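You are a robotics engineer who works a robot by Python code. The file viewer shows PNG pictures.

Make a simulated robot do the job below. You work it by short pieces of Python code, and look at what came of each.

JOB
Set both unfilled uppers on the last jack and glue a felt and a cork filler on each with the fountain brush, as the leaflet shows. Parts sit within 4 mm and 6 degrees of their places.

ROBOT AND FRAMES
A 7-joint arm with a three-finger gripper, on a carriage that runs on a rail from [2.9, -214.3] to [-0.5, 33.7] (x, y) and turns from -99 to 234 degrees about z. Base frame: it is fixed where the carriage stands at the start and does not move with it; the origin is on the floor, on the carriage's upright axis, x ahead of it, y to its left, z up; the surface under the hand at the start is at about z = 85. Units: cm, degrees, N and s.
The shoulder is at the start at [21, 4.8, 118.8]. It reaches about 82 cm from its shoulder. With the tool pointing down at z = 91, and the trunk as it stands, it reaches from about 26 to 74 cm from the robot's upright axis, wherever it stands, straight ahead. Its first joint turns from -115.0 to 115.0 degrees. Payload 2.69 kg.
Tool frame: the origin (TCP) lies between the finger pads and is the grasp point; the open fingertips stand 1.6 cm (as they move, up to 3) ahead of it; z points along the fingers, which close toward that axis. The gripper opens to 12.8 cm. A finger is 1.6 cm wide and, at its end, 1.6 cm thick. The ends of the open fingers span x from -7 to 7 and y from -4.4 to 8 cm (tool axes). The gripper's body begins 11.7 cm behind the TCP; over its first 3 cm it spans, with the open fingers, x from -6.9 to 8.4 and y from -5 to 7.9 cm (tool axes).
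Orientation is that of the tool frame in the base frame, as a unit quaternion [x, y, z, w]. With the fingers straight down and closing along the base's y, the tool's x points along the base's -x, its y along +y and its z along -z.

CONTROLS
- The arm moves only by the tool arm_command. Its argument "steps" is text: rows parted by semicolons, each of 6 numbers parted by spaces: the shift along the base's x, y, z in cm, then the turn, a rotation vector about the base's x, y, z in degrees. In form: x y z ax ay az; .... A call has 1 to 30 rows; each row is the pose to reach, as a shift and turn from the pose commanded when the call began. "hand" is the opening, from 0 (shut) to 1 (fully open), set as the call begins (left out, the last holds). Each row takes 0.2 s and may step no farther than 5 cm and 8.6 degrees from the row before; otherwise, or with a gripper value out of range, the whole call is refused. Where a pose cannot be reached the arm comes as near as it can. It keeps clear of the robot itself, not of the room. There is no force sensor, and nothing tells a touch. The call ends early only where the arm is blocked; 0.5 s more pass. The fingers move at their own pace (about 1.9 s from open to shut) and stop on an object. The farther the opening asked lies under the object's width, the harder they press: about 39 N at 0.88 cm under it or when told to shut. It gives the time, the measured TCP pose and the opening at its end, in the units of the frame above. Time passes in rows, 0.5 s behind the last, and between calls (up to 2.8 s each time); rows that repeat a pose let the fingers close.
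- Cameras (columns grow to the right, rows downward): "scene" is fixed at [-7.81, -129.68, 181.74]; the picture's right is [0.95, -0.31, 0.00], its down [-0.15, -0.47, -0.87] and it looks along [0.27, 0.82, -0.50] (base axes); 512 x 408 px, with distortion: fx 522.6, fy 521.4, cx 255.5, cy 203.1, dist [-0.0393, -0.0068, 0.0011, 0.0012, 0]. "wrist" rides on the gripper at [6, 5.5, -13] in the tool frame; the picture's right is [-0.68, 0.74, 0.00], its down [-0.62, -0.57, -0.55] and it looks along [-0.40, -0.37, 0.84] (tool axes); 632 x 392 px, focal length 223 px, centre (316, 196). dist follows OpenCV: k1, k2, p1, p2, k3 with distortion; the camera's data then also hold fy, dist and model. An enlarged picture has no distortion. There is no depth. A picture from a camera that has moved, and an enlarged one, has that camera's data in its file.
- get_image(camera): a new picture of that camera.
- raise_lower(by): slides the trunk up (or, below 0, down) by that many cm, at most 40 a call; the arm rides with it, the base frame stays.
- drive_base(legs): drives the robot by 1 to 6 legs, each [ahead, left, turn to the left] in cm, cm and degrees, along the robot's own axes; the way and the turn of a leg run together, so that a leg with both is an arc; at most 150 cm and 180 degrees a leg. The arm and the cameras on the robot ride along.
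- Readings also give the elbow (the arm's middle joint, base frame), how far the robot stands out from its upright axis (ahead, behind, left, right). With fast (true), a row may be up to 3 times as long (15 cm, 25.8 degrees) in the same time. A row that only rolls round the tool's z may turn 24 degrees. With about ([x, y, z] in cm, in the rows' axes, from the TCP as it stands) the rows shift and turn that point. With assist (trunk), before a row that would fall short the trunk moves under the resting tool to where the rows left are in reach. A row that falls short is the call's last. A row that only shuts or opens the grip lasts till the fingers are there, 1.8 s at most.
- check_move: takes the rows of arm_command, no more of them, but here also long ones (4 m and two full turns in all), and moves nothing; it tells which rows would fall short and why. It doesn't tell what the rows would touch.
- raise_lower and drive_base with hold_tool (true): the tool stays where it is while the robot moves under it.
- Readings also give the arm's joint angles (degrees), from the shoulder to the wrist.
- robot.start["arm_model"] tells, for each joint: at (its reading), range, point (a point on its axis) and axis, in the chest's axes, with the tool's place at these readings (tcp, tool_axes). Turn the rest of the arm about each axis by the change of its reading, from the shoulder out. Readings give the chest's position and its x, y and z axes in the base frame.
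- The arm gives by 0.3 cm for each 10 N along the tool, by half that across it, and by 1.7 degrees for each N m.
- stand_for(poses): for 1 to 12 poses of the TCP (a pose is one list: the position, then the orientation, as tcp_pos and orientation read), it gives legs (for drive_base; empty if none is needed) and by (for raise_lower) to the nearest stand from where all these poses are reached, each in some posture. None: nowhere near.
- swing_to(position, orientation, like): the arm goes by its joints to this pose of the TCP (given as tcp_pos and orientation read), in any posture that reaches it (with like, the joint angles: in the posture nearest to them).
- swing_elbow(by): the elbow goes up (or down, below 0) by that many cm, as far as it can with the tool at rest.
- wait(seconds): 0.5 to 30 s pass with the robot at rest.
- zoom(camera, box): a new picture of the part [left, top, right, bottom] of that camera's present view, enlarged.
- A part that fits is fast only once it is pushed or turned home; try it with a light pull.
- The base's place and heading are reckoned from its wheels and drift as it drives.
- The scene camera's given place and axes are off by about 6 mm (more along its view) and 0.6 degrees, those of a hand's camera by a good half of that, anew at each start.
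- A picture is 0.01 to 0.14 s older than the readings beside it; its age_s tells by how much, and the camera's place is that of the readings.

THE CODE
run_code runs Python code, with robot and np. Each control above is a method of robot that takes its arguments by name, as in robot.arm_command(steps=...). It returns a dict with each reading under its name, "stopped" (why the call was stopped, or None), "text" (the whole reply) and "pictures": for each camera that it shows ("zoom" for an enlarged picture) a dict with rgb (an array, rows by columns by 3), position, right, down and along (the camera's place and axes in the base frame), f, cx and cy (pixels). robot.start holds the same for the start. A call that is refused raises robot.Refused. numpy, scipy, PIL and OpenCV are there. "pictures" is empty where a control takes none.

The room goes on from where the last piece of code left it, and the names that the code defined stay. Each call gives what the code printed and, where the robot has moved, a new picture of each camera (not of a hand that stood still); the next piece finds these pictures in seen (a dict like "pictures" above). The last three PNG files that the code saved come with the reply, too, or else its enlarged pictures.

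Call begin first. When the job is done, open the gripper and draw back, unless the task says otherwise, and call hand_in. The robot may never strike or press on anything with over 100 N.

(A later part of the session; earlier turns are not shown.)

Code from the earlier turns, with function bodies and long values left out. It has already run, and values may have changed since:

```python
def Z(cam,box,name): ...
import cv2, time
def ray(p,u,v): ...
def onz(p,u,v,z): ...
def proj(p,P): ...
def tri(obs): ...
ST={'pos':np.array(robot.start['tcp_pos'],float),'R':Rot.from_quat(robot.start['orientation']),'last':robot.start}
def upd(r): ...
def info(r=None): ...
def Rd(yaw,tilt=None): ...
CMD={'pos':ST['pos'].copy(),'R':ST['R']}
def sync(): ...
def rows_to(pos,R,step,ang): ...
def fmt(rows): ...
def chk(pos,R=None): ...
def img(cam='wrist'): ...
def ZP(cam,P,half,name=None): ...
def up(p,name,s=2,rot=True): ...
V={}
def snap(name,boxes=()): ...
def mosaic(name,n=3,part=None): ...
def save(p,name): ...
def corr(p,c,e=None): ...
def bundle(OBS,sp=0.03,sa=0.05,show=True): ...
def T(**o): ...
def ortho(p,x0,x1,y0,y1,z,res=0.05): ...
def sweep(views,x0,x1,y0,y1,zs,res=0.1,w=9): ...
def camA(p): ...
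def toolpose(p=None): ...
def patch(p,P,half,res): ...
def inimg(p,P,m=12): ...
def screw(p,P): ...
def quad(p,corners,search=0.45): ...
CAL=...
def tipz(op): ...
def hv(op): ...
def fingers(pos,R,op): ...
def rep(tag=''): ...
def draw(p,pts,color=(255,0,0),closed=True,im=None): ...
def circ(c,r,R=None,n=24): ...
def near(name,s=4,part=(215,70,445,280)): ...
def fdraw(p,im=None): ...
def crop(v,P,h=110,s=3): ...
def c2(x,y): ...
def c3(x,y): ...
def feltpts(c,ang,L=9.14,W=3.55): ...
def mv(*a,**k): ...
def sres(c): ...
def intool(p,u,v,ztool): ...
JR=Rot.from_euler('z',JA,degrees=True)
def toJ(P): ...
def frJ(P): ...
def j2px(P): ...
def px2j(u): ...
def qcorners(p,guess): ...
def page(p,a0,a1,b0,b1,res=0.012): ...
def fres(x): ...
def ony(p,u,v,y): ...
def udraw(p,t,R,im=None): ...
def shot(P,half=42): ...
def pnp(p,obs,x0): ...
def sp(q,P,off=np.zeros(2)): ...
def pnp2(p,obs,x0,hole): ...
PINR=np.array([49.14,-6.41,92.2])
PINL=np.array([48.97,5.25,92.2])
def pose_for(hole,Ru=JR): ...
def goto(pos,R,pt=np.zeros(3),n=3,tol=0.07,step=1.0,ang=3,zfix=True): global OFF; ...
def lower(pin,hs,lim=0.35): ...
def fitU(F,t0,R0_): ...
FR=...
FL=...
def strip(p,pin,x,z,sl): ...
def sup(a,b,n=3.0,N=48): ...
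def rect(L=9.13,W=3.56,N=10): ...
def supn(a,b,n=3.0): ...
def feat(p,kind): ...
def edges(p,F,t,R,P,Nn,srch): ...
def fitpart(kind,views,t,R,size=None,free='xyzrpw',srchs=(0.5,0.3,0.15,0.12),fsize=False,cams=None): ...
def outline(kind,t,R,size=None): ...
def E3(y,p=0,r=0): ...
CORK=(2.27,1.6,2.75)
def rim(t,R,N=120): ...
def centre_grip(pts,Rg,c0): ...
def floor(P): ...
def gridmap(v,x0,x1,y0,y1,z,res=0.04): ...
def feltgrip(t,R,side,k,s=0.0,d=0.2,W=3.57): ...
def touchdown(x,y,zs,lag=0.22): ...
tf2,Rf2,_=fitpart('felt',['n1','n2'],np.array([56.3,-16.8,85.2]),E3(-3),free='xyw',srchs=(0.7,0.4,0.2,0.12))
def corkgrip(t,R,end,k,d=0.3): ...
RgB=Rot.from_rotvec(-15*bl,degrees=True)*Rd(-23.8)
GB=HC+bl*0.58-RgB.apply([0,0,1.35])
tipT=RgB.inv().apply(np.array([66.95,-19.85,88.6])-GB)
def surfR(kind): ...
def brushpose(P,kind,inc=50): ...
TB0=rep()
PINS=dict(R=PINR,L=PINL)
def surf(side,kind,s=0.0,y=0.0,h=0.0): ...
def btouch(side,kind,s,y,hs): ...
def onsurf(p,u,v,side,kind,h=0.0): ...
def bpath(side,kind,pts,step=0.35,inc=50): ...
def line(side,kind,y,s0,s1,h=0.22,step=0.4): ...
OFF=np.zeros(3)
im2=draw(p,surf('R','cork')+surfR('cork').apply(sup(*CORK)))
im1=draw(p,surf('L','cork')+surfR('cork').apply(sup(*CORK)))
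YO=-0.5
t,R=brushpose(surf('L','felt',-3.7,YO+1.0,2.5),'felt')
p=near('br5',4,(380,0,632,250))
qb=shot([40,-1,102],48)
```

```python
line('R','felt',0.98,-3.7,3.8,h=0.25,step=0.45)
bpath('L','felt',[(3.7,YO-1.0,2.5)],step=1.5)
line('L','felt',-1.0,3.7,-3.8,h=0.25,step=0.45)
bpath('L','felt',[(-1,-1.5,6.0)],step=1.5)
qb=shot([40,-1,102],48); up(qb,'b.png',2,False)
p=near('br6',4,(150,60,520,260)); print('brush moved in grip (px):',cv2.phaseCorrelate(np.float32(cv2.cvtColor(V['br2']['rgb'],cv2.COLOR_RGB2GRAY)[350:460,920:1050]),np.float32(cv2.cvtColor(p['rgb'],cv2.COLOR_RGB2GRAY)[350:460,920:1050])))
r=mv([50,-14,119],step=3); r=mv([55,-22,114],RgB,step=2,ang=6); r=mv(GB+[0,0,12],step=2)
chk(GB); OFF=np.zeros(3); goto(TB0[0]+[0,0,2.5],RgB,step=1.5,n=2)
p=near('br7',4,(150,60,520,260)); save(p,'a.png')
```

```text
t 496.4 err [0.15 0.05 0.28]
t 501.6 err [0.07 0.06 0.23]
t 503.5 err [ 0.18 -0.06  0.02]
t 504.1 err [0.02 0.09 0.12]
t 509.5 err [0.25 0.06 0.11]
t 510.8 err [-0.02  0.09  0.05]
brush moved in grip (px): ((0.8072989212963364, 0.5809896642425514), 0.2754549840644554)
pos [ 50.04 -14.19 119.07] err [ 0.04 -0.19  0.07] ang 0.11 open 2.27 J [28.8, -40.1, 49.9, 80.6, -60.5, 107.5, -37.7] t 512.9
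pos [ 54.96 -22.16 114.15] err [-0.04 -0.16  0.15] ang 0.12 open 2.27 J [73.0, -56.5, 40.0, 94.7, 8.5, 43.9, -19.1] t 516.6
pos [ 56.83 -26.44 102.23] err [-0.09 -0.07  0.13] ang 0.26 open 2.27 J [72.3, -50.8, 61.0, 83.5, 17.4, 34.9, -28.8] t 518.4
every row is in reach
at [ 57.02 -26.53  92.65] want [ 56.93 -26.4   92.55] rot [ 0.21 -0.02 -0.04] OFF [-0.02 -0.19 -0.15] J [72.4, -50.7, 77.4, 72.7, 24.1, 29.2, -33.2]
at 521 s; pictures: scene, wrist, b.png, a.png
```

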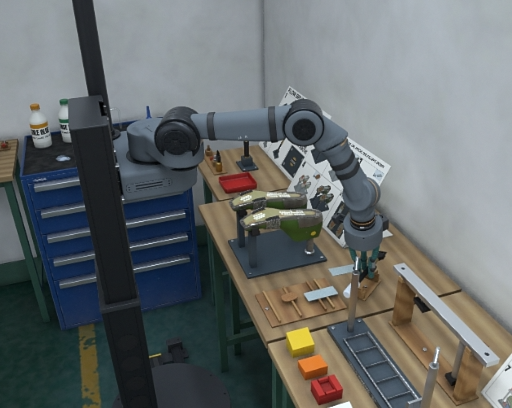

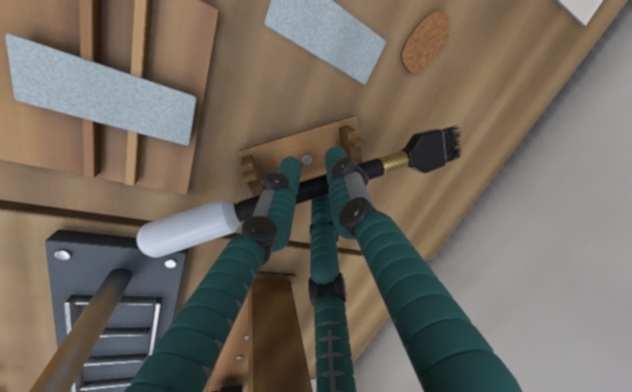

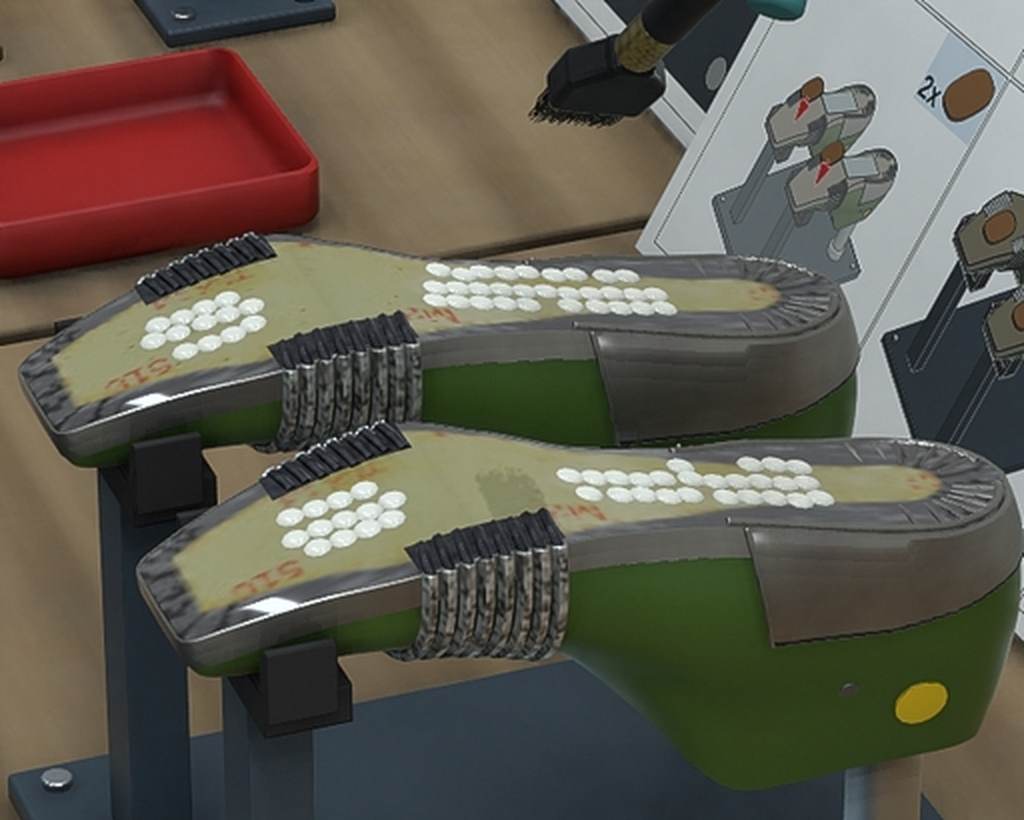

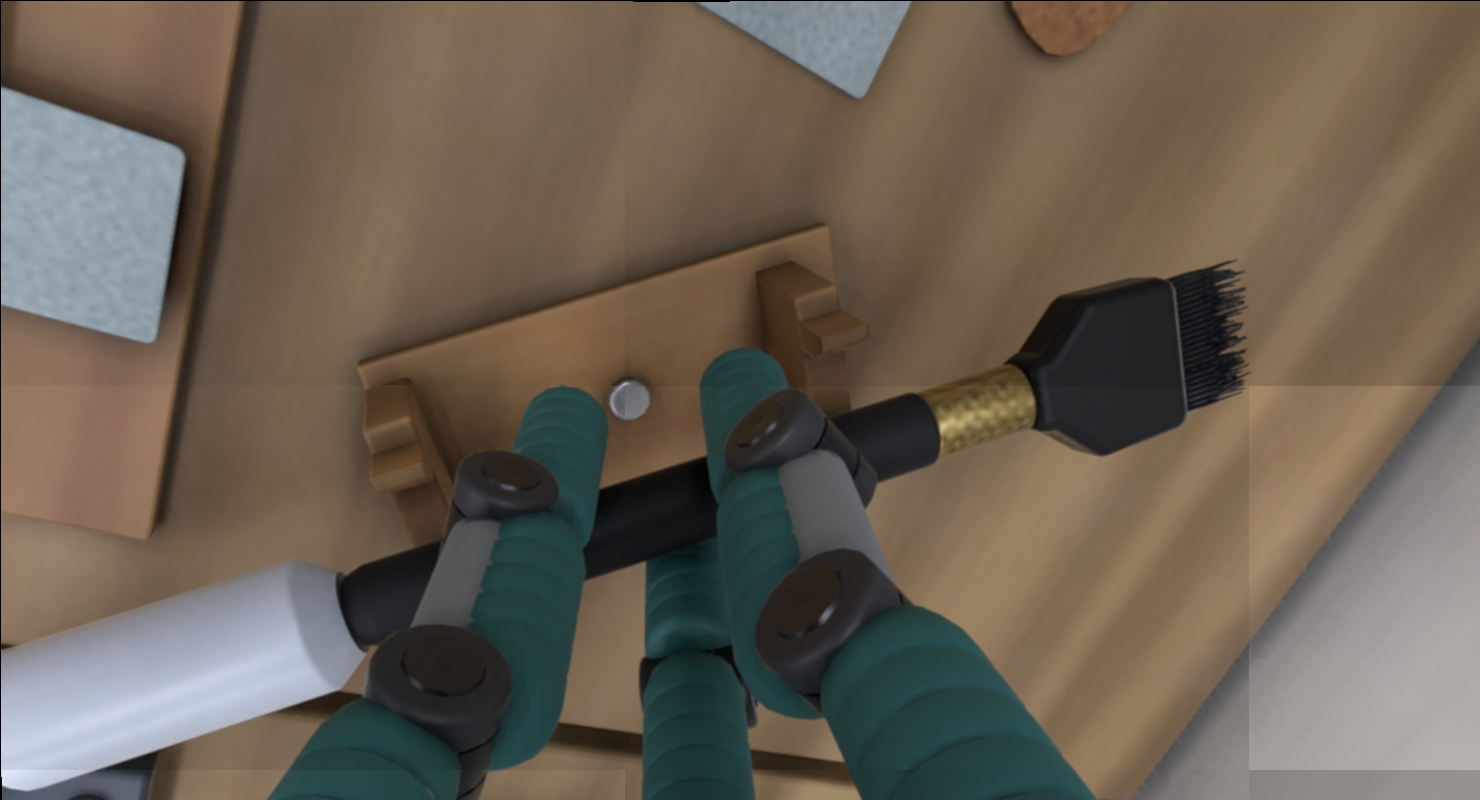

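```python
r=mv([57,-24,104],step=3,quiet=True); r=mv([53,-18,116],step=3,quiet=True)
t,R=brushpose(surf('R','felt',-3.6,YO+1.15,4.0),'felt'); r=mv(t,R,step=2,ang=6); OFF=np.zeros(3)
t,R=brushpose(surf('R','felt',-3.6,YO+1.15,1.4),'felt'); goto(t,R,tipT,n=2)
line('R','felt',1.15,-3.6,1.5,h=0.12,step=0.35)
bpath('R','felt',[(-1,-3.5,4.0)],step=1.2)
p=near('br5',4,(380,0,632,250)); save(draw(p,surf('R','felt')+surfR('felt').apply(feltpts([0,0,0],0))),'a.png')
```

```text
pos [ 42.68 -12.11 117.02] err [0.05 0.19 0.14] ang 0.21 open 2.27 J [37.7, -56.3, 44.8, 98.8, -50.1, 94.3, -21.8] t 527.2
at [ 39.78  -5.89 104.44] want [ 39.72  -5.91 104.4 ] rot [ 0.12 -0.08 -0.38] OFF [0. 0. 0.] J [39.0, -57.9, 48.2, 99.8, -47.9, 89.0, -17.7]
t 528.7 err [-0.1   0.1  -0.17]
t 534.2 err [-0.03 -0.04  0.1 ]
t 535.6 err [-0.09  0.05  0.01]
at 536 s; pictures: scene, wrist, a.png
```

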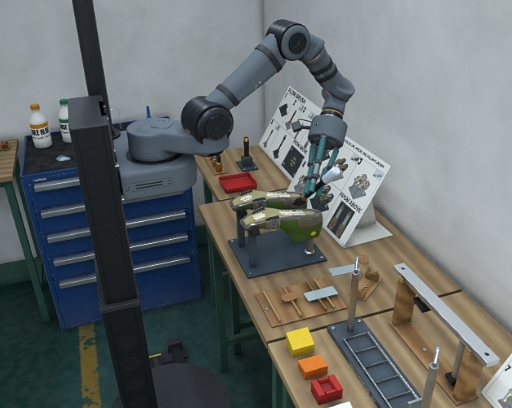

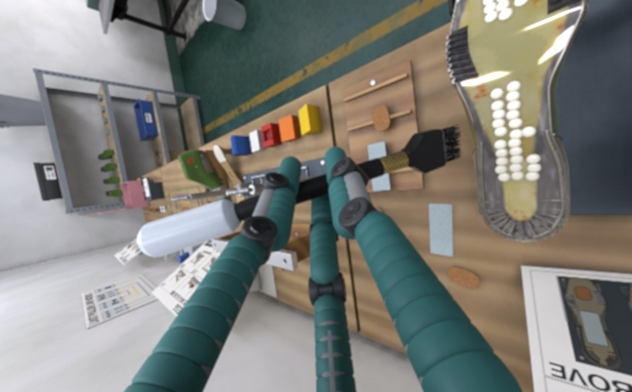

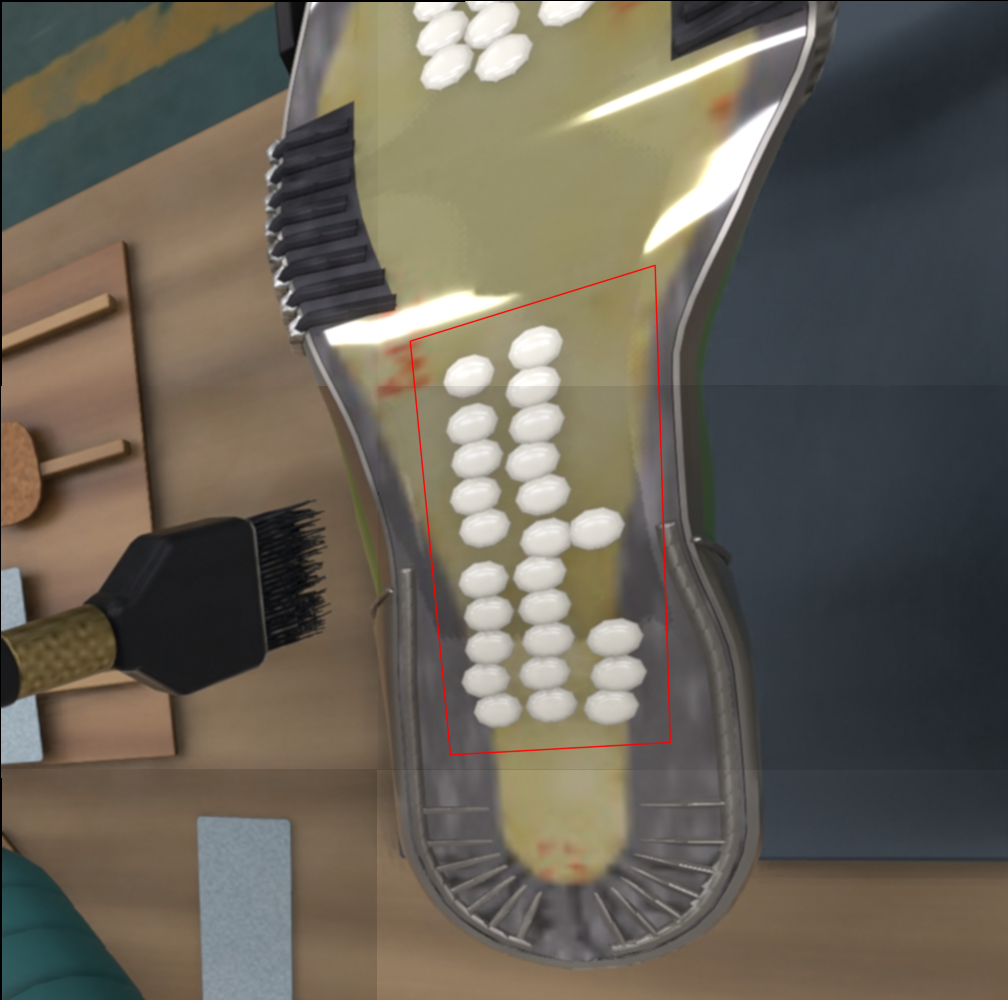

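```python
bpath('R','felt',[(-3.4,YO+1.05,1.2)],step=1.2)
btouch('R','felt',-3.4,YO+1.05,[0.4,0.15,0.0,-0.15,-0.3])
p=near('br5',4,(380,60,600,200)); save(p,'a.png')
qb=shot(surf('R','felt',-2),24); up(qb,'b.png',2,False)
```

```text
t 537.1 err [0.06 0.14 0.06]
h 0.4 tip [-3.3   0.68  0.61] rot [ 0.12 -0.01 -0.01]
h 0.15 tip [-3.31  0.68  0.31] rot [ 0.13  0.06 -0.2 ]
h 0.0 tip [-3.34  0.6   0.21] rot [ 0.11 -0.06 -0.13]
h -0.15 tip [-3.29  0.61  0.07] rot [ 0.25 -0.07 -0.09]
h -0.3 tip [-3.27  0.64  0.05] rot [ 0.38 -0.08 -0.16]
at 540 s; pictures: scene, wrist, a.png, b.png
```

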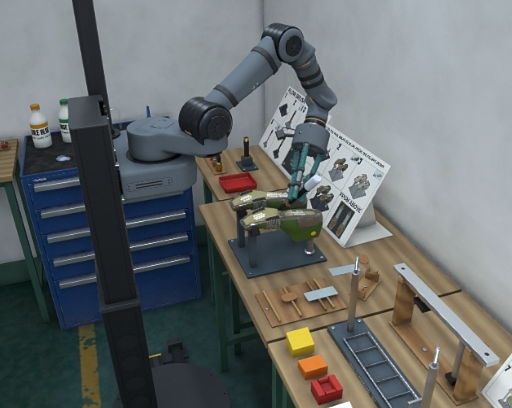

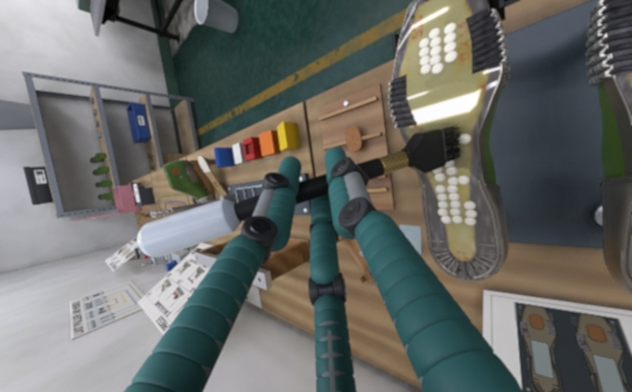

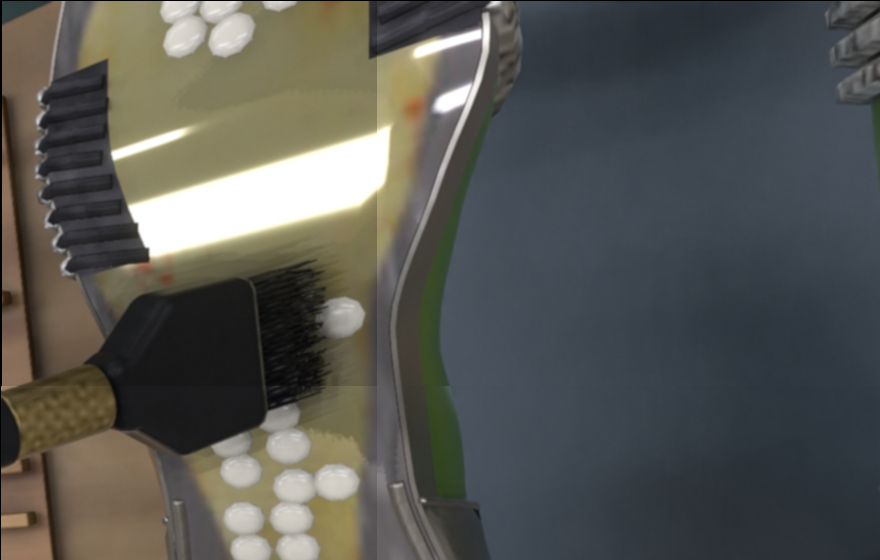

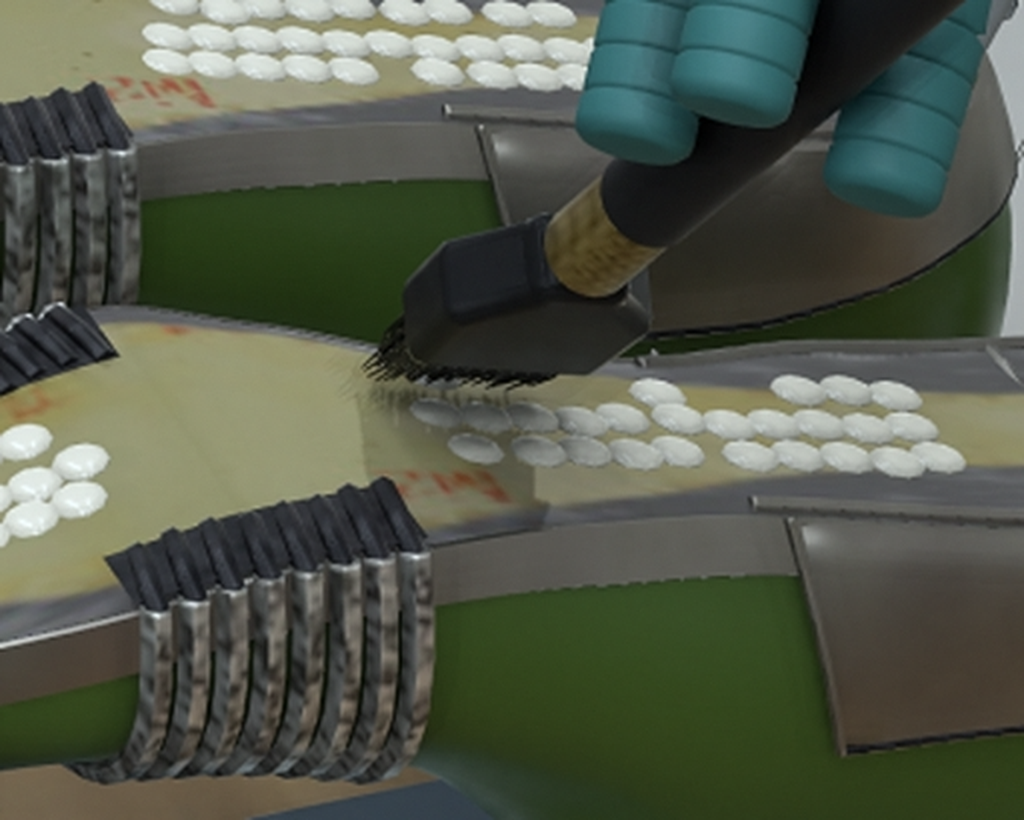

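```python
bpath('R','felt',[(-3.4,YO+1.05,-0.12),(1.7,YO+1.05,-0.12),(1.7,YO+1.05,1.2)],step=0.35)
bpath('R','felt',[(-1,-3.5,4.0)],step=1.5)
p=near('br5',4,(380,0,632,250)); save(draw(p,surf('R','felt')+surfR('felt').apply(feltpts([0,0,0],0))),'a.png')
r=mv([50,-16,119],step=3,quiet=True); r=mv([55,-22,114],RgB,step=2,ang=7,quiet=True); r=mv(GB+[0,0,10],step=3,quiet=True)
OFF=np.zeros(3); goto(TB0[0]+[0,0,2.0],RgB,step=2,n=2)
xy=(TB0[0]+OFF)[:2]
touchdown(*xy,TB0[0][2]+OFF[2]+np.array([1.0,0.4,0.15,0.0]),lag=0.35)
p=near('br7',4,(150,60,520,260)); save(p,'b.png')
```

```text
t 544.2 err [-0.08  0.04  0.07]
t 545.6 err [ 0.14  0.22 -0.02]
at [ 56.95 -26.46  92.  ] want [ 56.93 -26.4   92.05] rot [-0.17  0.13 -0.09] OFF [ 0.02 -0.06 -0.16] J [70.2, -48.4, 77.9, 74.2, 26.3, 26.9, -34.8]
z 90.89 is 91.11 lag 0.22 [-0.17  0.18  0.03] 2.27
z 90.29 is 90.30 lag 0.01 [-0.01  0.14 -0.05] 2.27
z 90.04 is 90.08 lag 0.04 [-0.21  0.21 -0.15] 2.27
z 89.89 is 90.08 lag 0.18 [-0.28  0.16 -0.15] 2.27
at 556 s; pictures: scene, wrist, a.png, b.png
```

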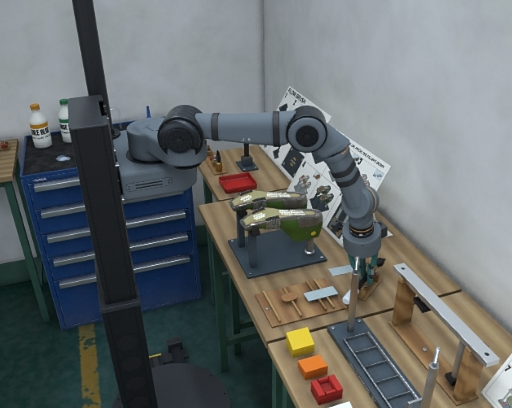

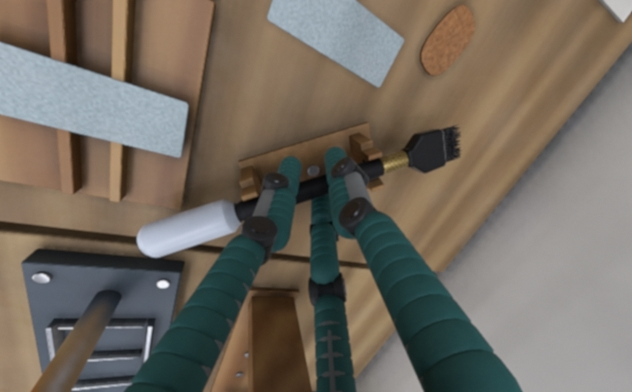

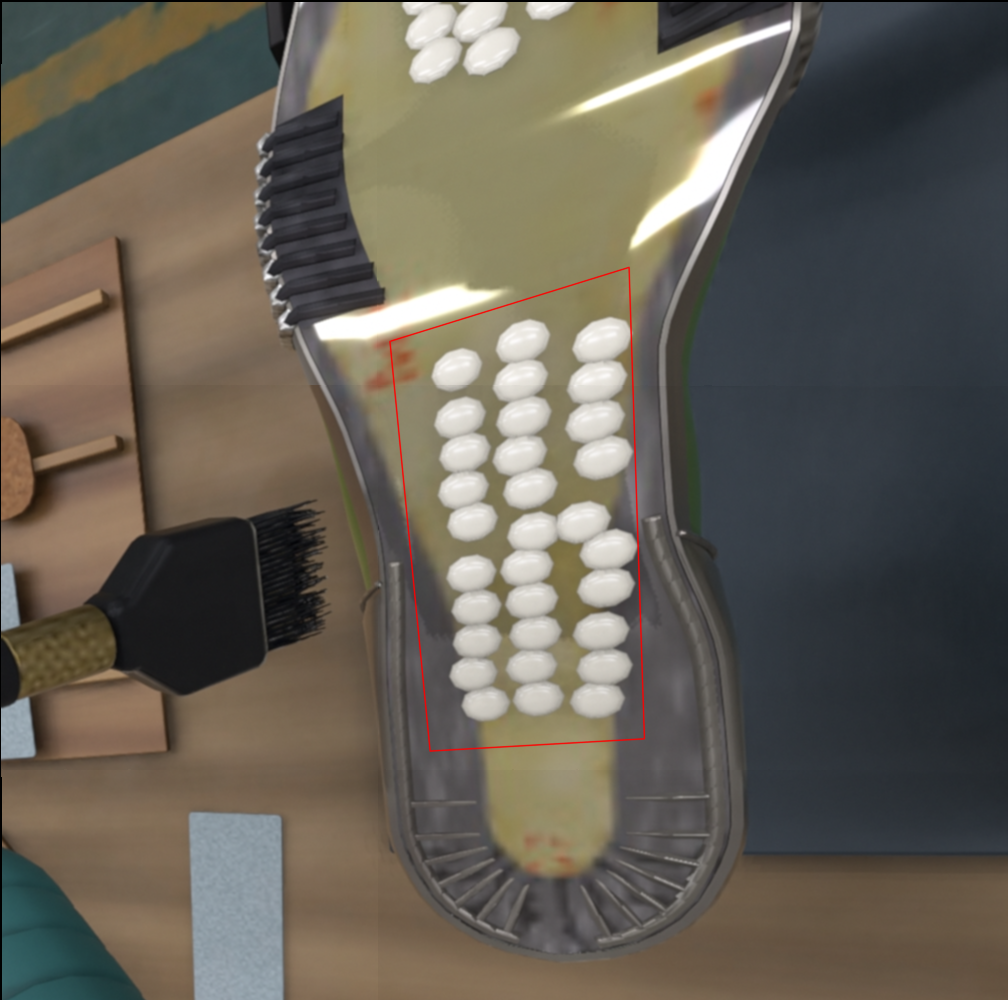

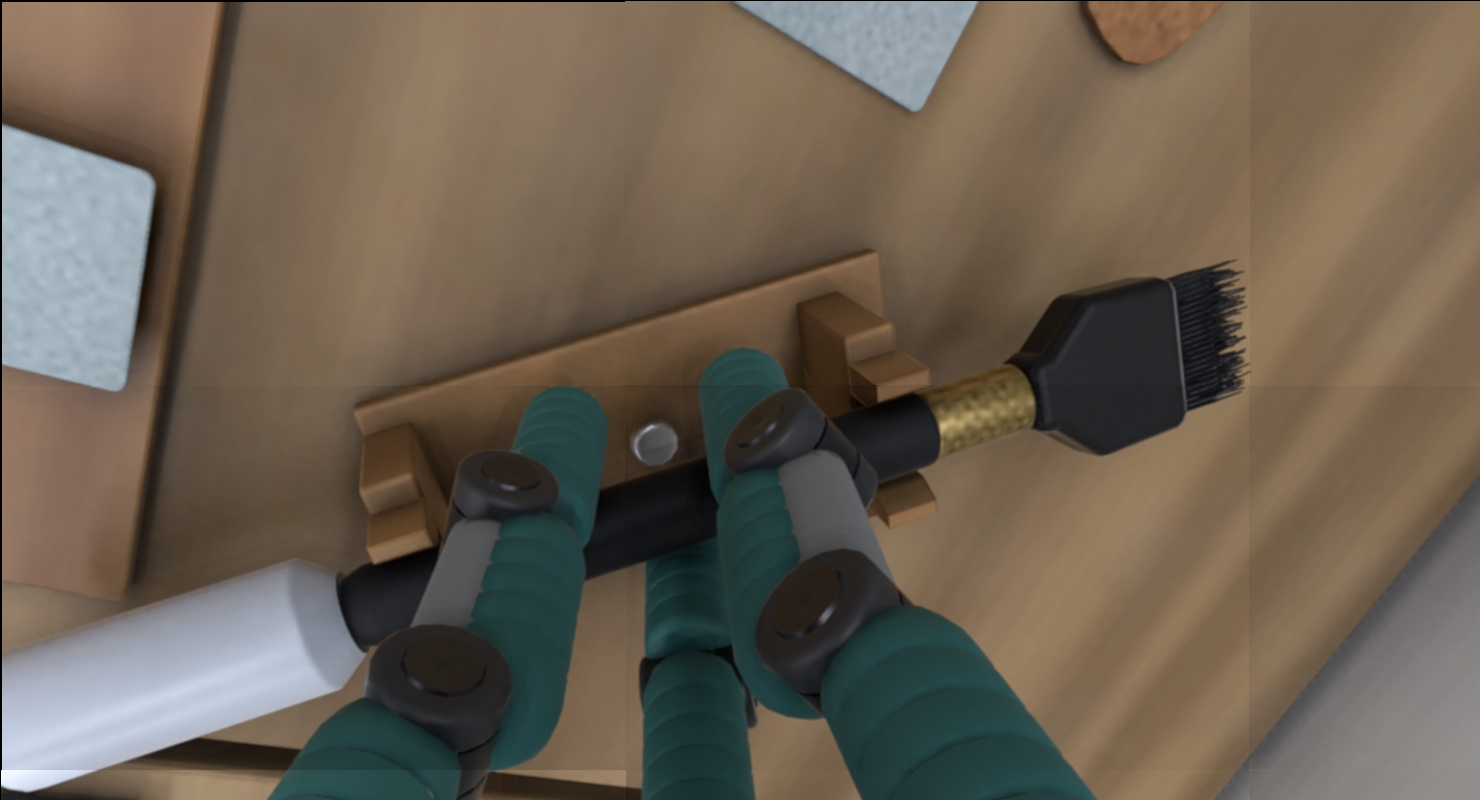

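```python
r=mv([*xy,90.0],quiet=True); r=mv(hand=hv(2.8),hold=1,quiet=True); r=mv(hand=hv(3.7),hold=1,quiet=True)
r=mv(CMD['pos']-RgB.apply([0,0,4.5]),step=1,quiet=True); r=mv([56.5,-20,98],Rd(-60),step=2,ang=7,quiet=True)
r=upd(robot.raise_lower(by=-12,hold_tool=True)); t_,R_=rep(); CMD['pos']=t_.copy(); print(r['chest position'])
G,Rg=feltgrip(tf2,Rf2,+1,-1,d=0.2)
r=mv(G+[0,0,5],Rg,hand=hv(6.6),ang=8,hold=1)
p=near('n1',4,(200,40,440,260))
tf2,Rf2,_=fitpart('felt',['n1'],tf2,Rf2,free='xyw',srchs=(0.6,0.3,0.12))
save(draw(p,outline('felt',tf2,Rf2),im=fdraw(p)),'a.png')
```

```text
cmd [ 56.5 -20.   98. ] is [ 56.43 -20.06  98.29] err [-0.07 -0.06  0.29] rot [-0.03 -0.25  0.09] open 3.79
[0.02, -0.03, 124.22]
pos [ 56.29 -17.49  92.94] err [ 0.01  0.08 -0.04] ang 0.24 open 6.62 J [40.6, -29.6, 51.1, 99.5, -8.4, 34.3, 102.5] t 566.0
felt t [ 56.25 -16.75  85.2 ] ypr [-2.89  0.    0.  ] size [9.13 3.56] med px 1.08 n 30
at 566 s; pictures: scene, wrist, a.png
```

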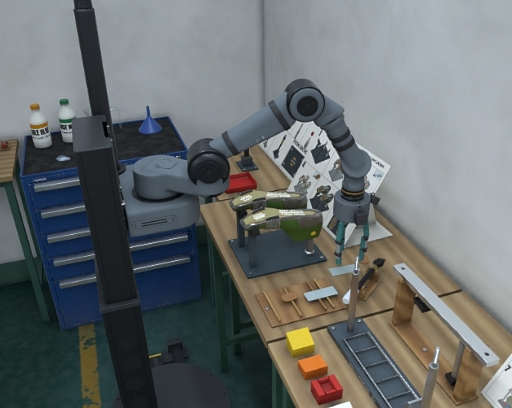

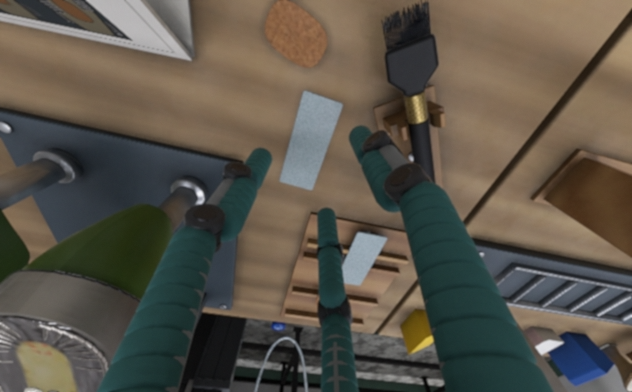

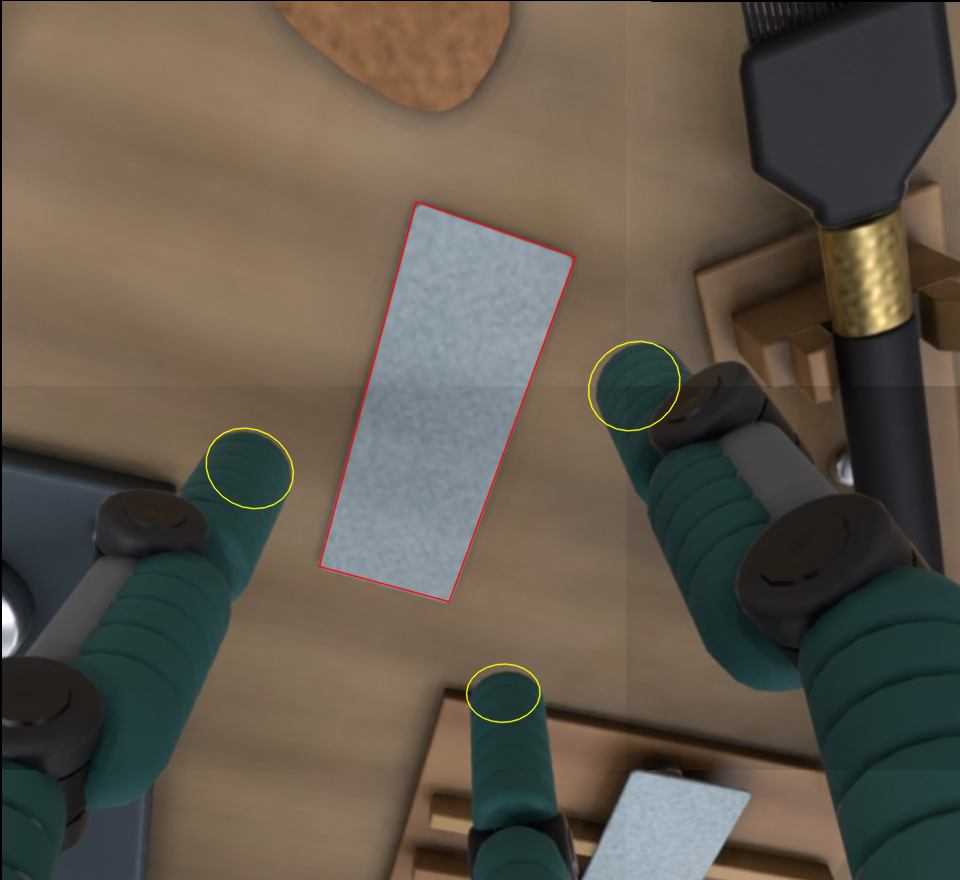

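```python
def flatpick(G,Rg,opc,zs=(0.2,0.0,-0.15,-0.3),lag=0.16,press=0.12):
    global OFF
    OFF=np.zeros(3); goto(G+[0,0,0.6],Rg,step=1.5,n=1,tol=0.1)
    xy=(G+OFF)[:2]; z=touchdown(*xy,G[2]+OFF[2]+np.array(zs),lag=lag-OFF[2])
    if z is None: z=toolpose()[0][2]; print('no touch')
    mv([*xy,z+OFF[2]-press],quiet=True)
    mv(hand=hv(opc),hold=2,quiet=True); rep()
    mv([*xy,z+1.5],step=0.4,quiet=True); rep()
def inhand(kind,name,t0,R0_,ztop):
    p=near(name,5,(245,85,385,245))
    t0=np.array([t0[0],t0[1],ztop])
    t,R,_=fitpart(kind,[name],p['t']+p['Rt'].apply(t0),p['Rt']*R0_,free='xyw',srchs=(0.4,0.2,0.1))
    save(draw(p,outline(kind,t,R),im=fdraw(p)),'a.png')
    tt,RR=p['Rt'].inv().apply(t-p['t']),p['Rt'].inv()*R; print('in tool',tt,'vs',t0,'turn',(R0_.inv()*RR).as_rotvec(degrees=True)); return tt,RR
G,Rg=feltgrip(tf2,Rf2,+1,-1,d=0.2)
flatpick(G,Rg,4.8)
tH,RH=inhand('felt','h1',Rg.inv().apply(tf2-G),Rg.inv()*Rf2,2.78)
```

```text
at [ 56.21 -17.48  88.57] want [ 56.21 -17.61  88.58] rot [ 0.16 -0.23 -0.13] OFF [ 0.11 -0.03  0.06] J [41.0, -30.1, 57.1, 98.0, -7.0, 28.6, 104.5]
z 88.24 is 88.12 lag -0.12 [ 0.05 -0.24 -0.21] 6.62
z 88.04 is 87.86 lag -0.18 [ 0.13 -0.22 -0.14] 6.62
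z 87.89 is 87.84 lag -0.05 [ 0.13 -0.17 -0.18] 6.62
z 87.74 is 87.93 lag 0.19 [-0.06 -0.12 -0.09] 6.62
 cmd [ 56.32 -17.64  87.87] is [ 56.24 -17.54  88.1 ] err [-0.08  0.1   0.23] rot [ 0.04  0.02 -0.18] open 5.21
 cmd [ 56.32 -17.64  89.43] is [ 56.25 -17.56  89.44] err [-0.07  0.08  0.02] rot [-0.02 -0.12 -0.2 ] open 5.21
felt t [ 56.26 -16.72  86.66] ypr [-3.08 -0.12 -0.02] size [9.13 3.56] med px 0.82 n 26
in tool [ 0.71 -0.46  2.78] vs [ 0.75 -0.43  2.78] turn [-0.   -0.    0.02]
at 573 s; pictures: scene, wrist, a.png
```

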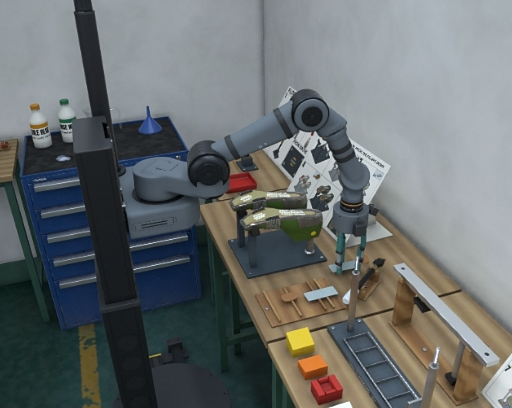

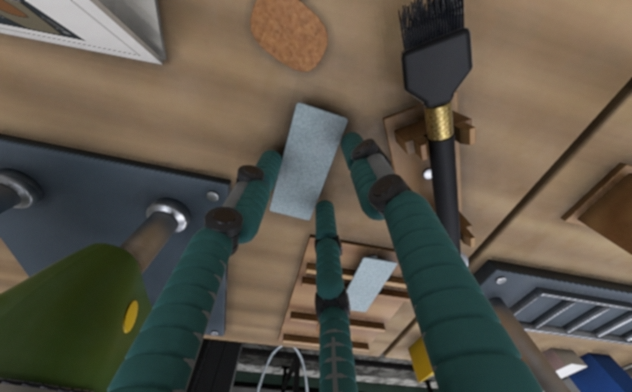

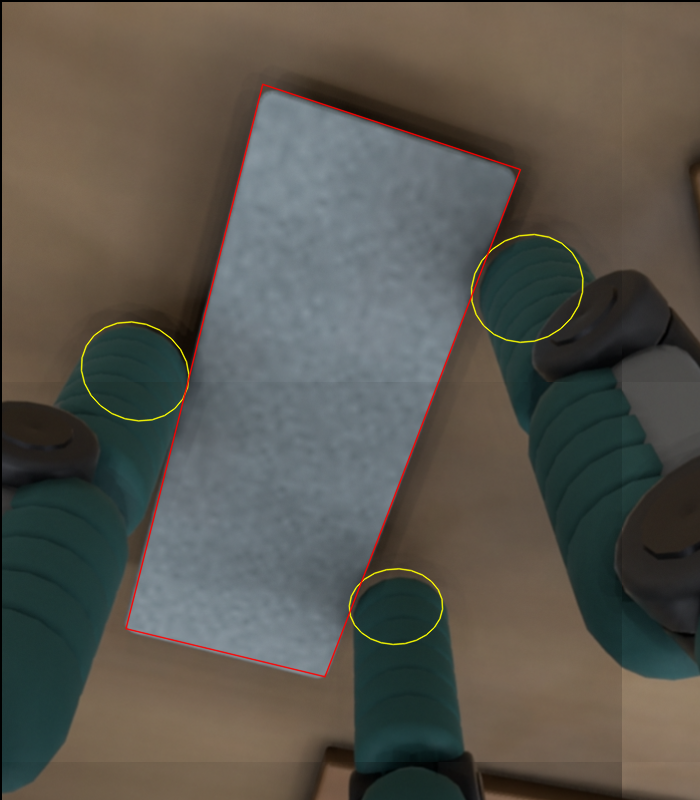

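```python
def placepose(side,kind,h,ds=0,dy=0,dyaw=0):
    th=0.2 if kind=='felt' else 0.3
    Rt=surfR(kind)*E3(dyaw)*RH.inv(); return surf(side,kind,ds,dy,h+th)-Rt.apply(tH),Rt
MJ={n:np.mean([JR.inv().apply(T(**{v:o[n] for v,o in F.items() if n in o})[0]-pin) for F,pin in ((FR,PINR),(FL,PINL))],0) for n in FR['k1']}
def hoverpic(side,kind,name='hv',part=(190,20,450,270)):
    p=near(name,4,part); im=p['rgb'].copy()
    for n,m in MJ.items():
        u,v=proj(corr(p,CAL),PINS[side]+JR.apply(m)); cv2.circle(im,(int(u*16),int(v*16)),5*16,(255,0,0),1,cv2.LINE_AA,4); print(n,(round(u),round(v)),end=' ')
    print()
    im=draw(p,outline(kind,p['t']+p['Rt'].apply(tH),p['Rt']*RH),(0,255,0),im=im)
    save(im,'a.png'); return p
r=mv([56.3,-17.5,108],step=2.2,quiet=True)
t,R=placepose('L','felt',6); chk(t,R); r=mv(t,R,step=2.2,ang=4)
OFF=np.zeros(3); t,R=placepose('L','felt',1.0); goto(t,R,tH,n=2,step=1.2)
p=hoverpic('L','felt')
```

```text
every row is in reach
pos [ 44.89   4.39 110.98] err [0.01 0.06 0.06] ang 0.21 open 5.21 J [22.1, -40.6, 17.9, 110.9, -16.7, 75.7, 114.1] t 578.2
at [ 43.16   5.07 103.49] want [ 43.01   5.14 103.37] rot [ 0.    0.12 -0.01] OFF [ 0.11 -0.27  0.24] J [22.9, -42.0, 22.2, 118.0, -11.4, 61.9, 118.0]
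rh (473, 792) rt (447, 885) lh (290, 822) lt (284, 879) sr (560, 602) sl (369, 546) cr (617, 292) cl (478, 244) heel (588, 143)
at 581 s; pictures: scene, wrist, a.png
```

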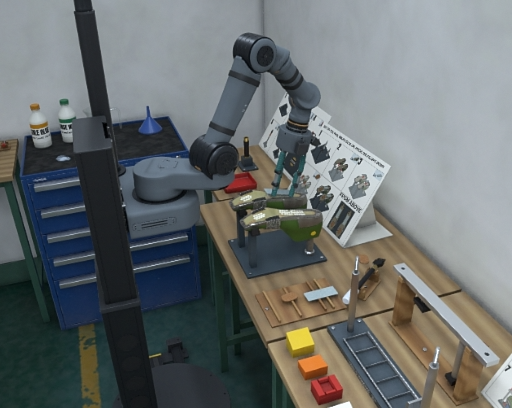

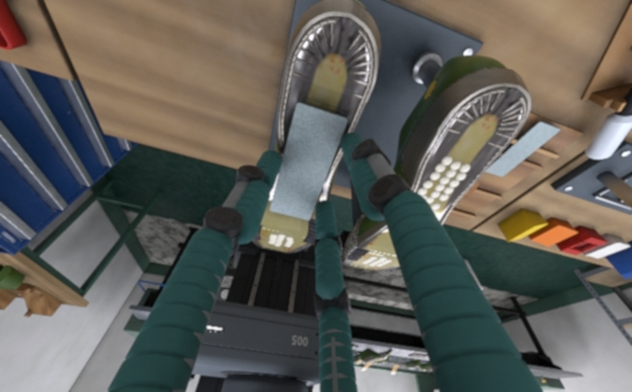

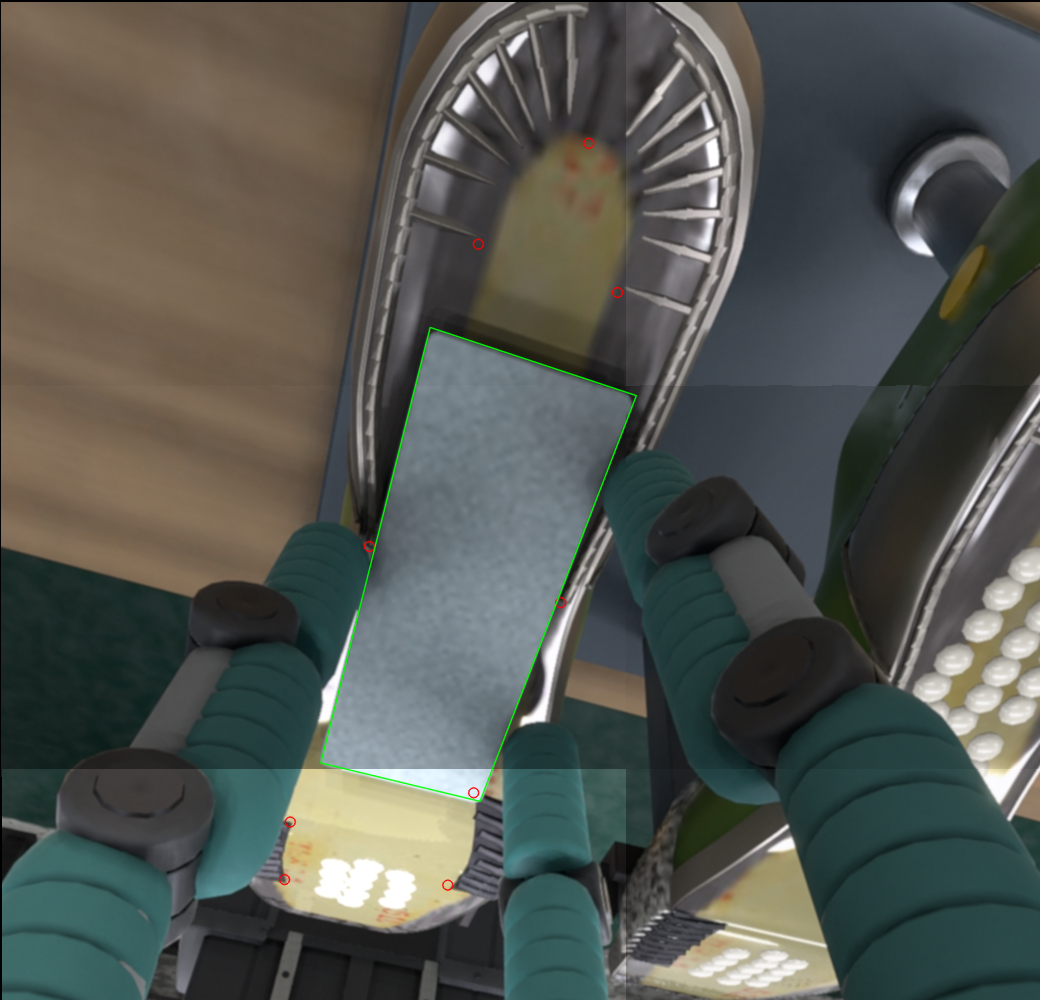

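```python
def relerr(p,side,kind,obs):
    """offset of the held part from its place, judged by the upper's marks in the same picture"""
    pc=corr(p,CAL); D=[]
    for n,uv in obs.items():
        M=PINS[side]+JR.apply(MJ[n]); o,d=ray(pc,*uv); nn=surfR(kind).apply([0,0,1]); X=o+d*((M-o)@nn)/(d@nn); D.append(surfR(kind).inv().apply(X-M))
    D=np.array(D); c=surfR(kind).inv().apply(p['t']+p['Rt'].apply(tH)-surf(side,kind)); print('marks',D[:,:2].tolist() and np.round(D[:,:2],2).tolist(),'part',c)
    e=c-D.mean(0); print('offset',e,'yaw',(surfR(kind).inv()*p['Rt']*RH).as_rotvec(degrees=True)); return e
def setdown(side,kind,hs,lag=0.17):
    th=0.2 if kind=='felt' else 0.3
    for h in hs:
        t,R=placepose(side,kind,h); mv(t+OFF,R,step=0.25,quiet=True); tt,RR=toolpose()
        e=surfR(kind).inv().apply(tt+RR.apply(tH)-surf(side,kind))-[0,0,th]; print('h',h,'part',e,'rot',(RR*R.inv()).as_rotvec(degrees=True),ST['last']['opening'])
        if e[2]-h>lag: return e[2]
e=relerr(p,'L','felt',dict(cr=(624,288),cl=(479,237),lh=(292,823),rt=(453,888)))
OFF=OFF-surfR('felt').apply([e[0],e[1],e[2]-1.2])*0.8
setdown('L','felt',[0.45],lag=9)
p=hoverpic('L','felt')
```

```text
marks [[0.09, -0.09], [0.1, 0.01], [-0.03, -0.06], [-0.08, -0.18]] part [ 0.11 -0.07  1.36]
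offset [0.09 0.01 1.36] yaw [ 0.01  0.12 -0.01]
h 0.45 part [ 0.07 -0.04  0.39] rot [-0.02  0.14 -0.16] 5.21
rh (475, 812) rt (449, 905) lh (286, 842) lt (281, 898) sr (565, 618) sl (366, 561) cr (624, 297) cl (479, 248) heel (594, 142)
at 582 s; pictures: scene, wrist, a.png
```

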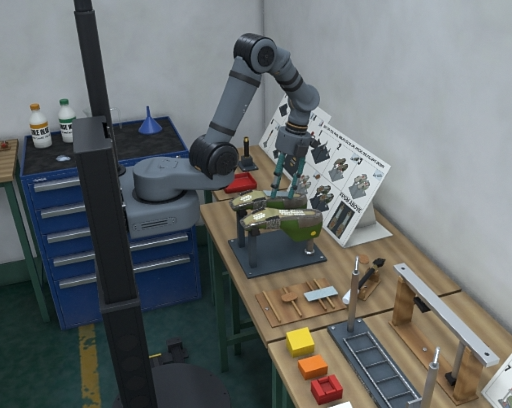

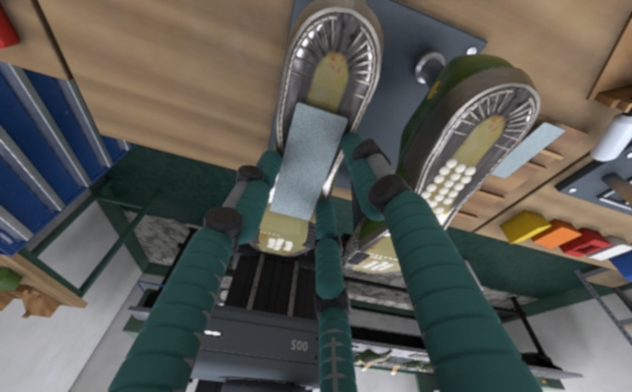

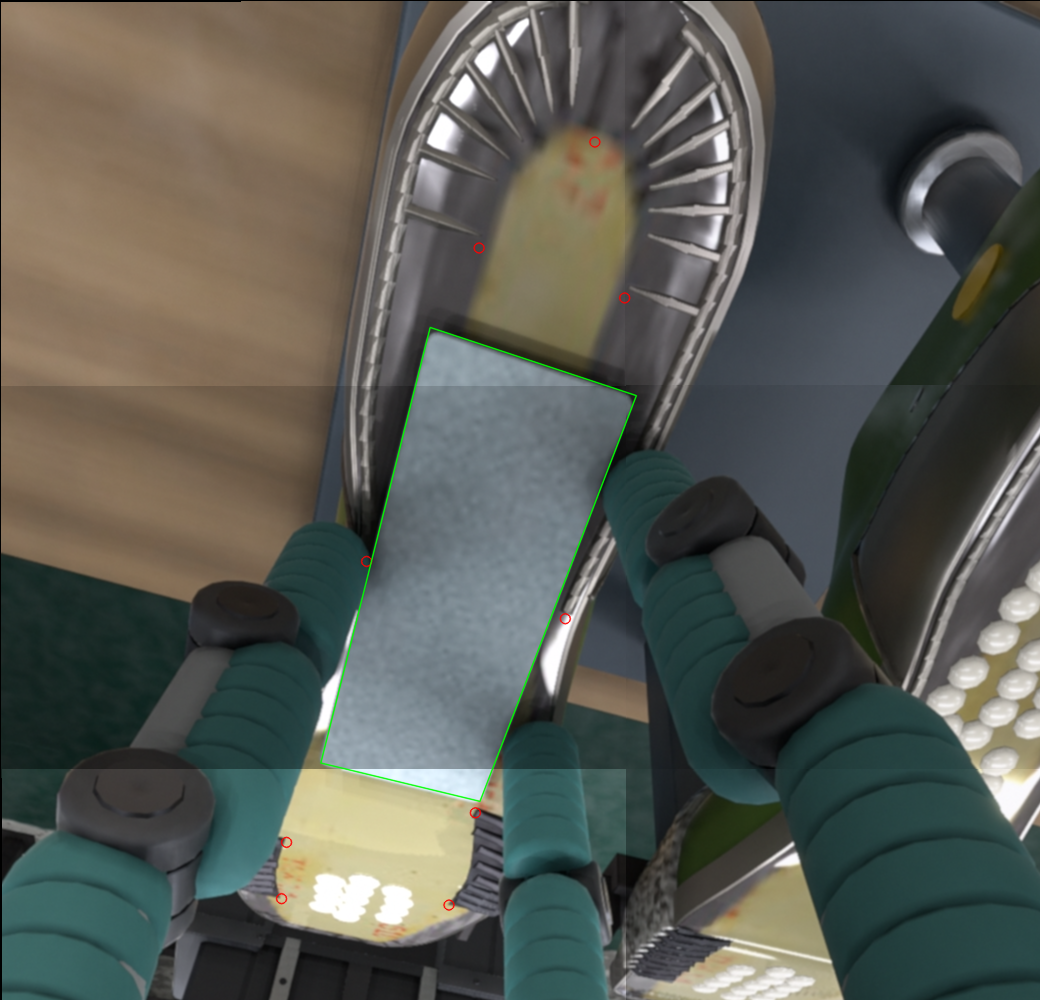

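```python
tH=tH+RH.apply([-0.05,0,0])
e=relerr(p,'L','felt',dict(cr=(629,287),cl=(477,233),sr=(567,613),lh=(287,838),rh=(472,812)))
OFF=OFF-surfR('felt').apply([e[0],e[1],0])-surfR('felt').apply([0.05,0,0])*1
setdown('L','felt',[0.35,0.15,0.0,-0.15,-0.3],lag=0.12)
p=hoverpic('L','felt')
qb=shot(surf('L','felt'),30); up(qb,'b.png',2,False)
```

```text
marks [[0.17, -0.02], [0.19, 0.08], [0.12, -0.0], [0.13, 0.0], [-0.01, 0.07]] part [ 0.02 -0.04  0.59]
offset [-0.1  -0.06  0.59] yaw [ 0.01  0.14 -0.16]
h 0.35 part [ 0.02 -0.01  0.4 ] rot [-0.07 -0.03 -0.14] 5.21
h 0.15 part [-0.01  0.03  0.13] rot [-0.01 -0.01 -0.09] 5.21
h 0.0 part [-0.01  0.03  0.12] rot [ 0.03  0.03 -0.1 ] 5.21
rh (477, 820) rt (450, 913) lh (286, 850) lt (281, 906) sr (569, 625) sl (368, 566) cr (631, 300) cl (483, 249) heel (601, 142)
at 583 s; pictures: scene, wrist, a.png, b.png
```

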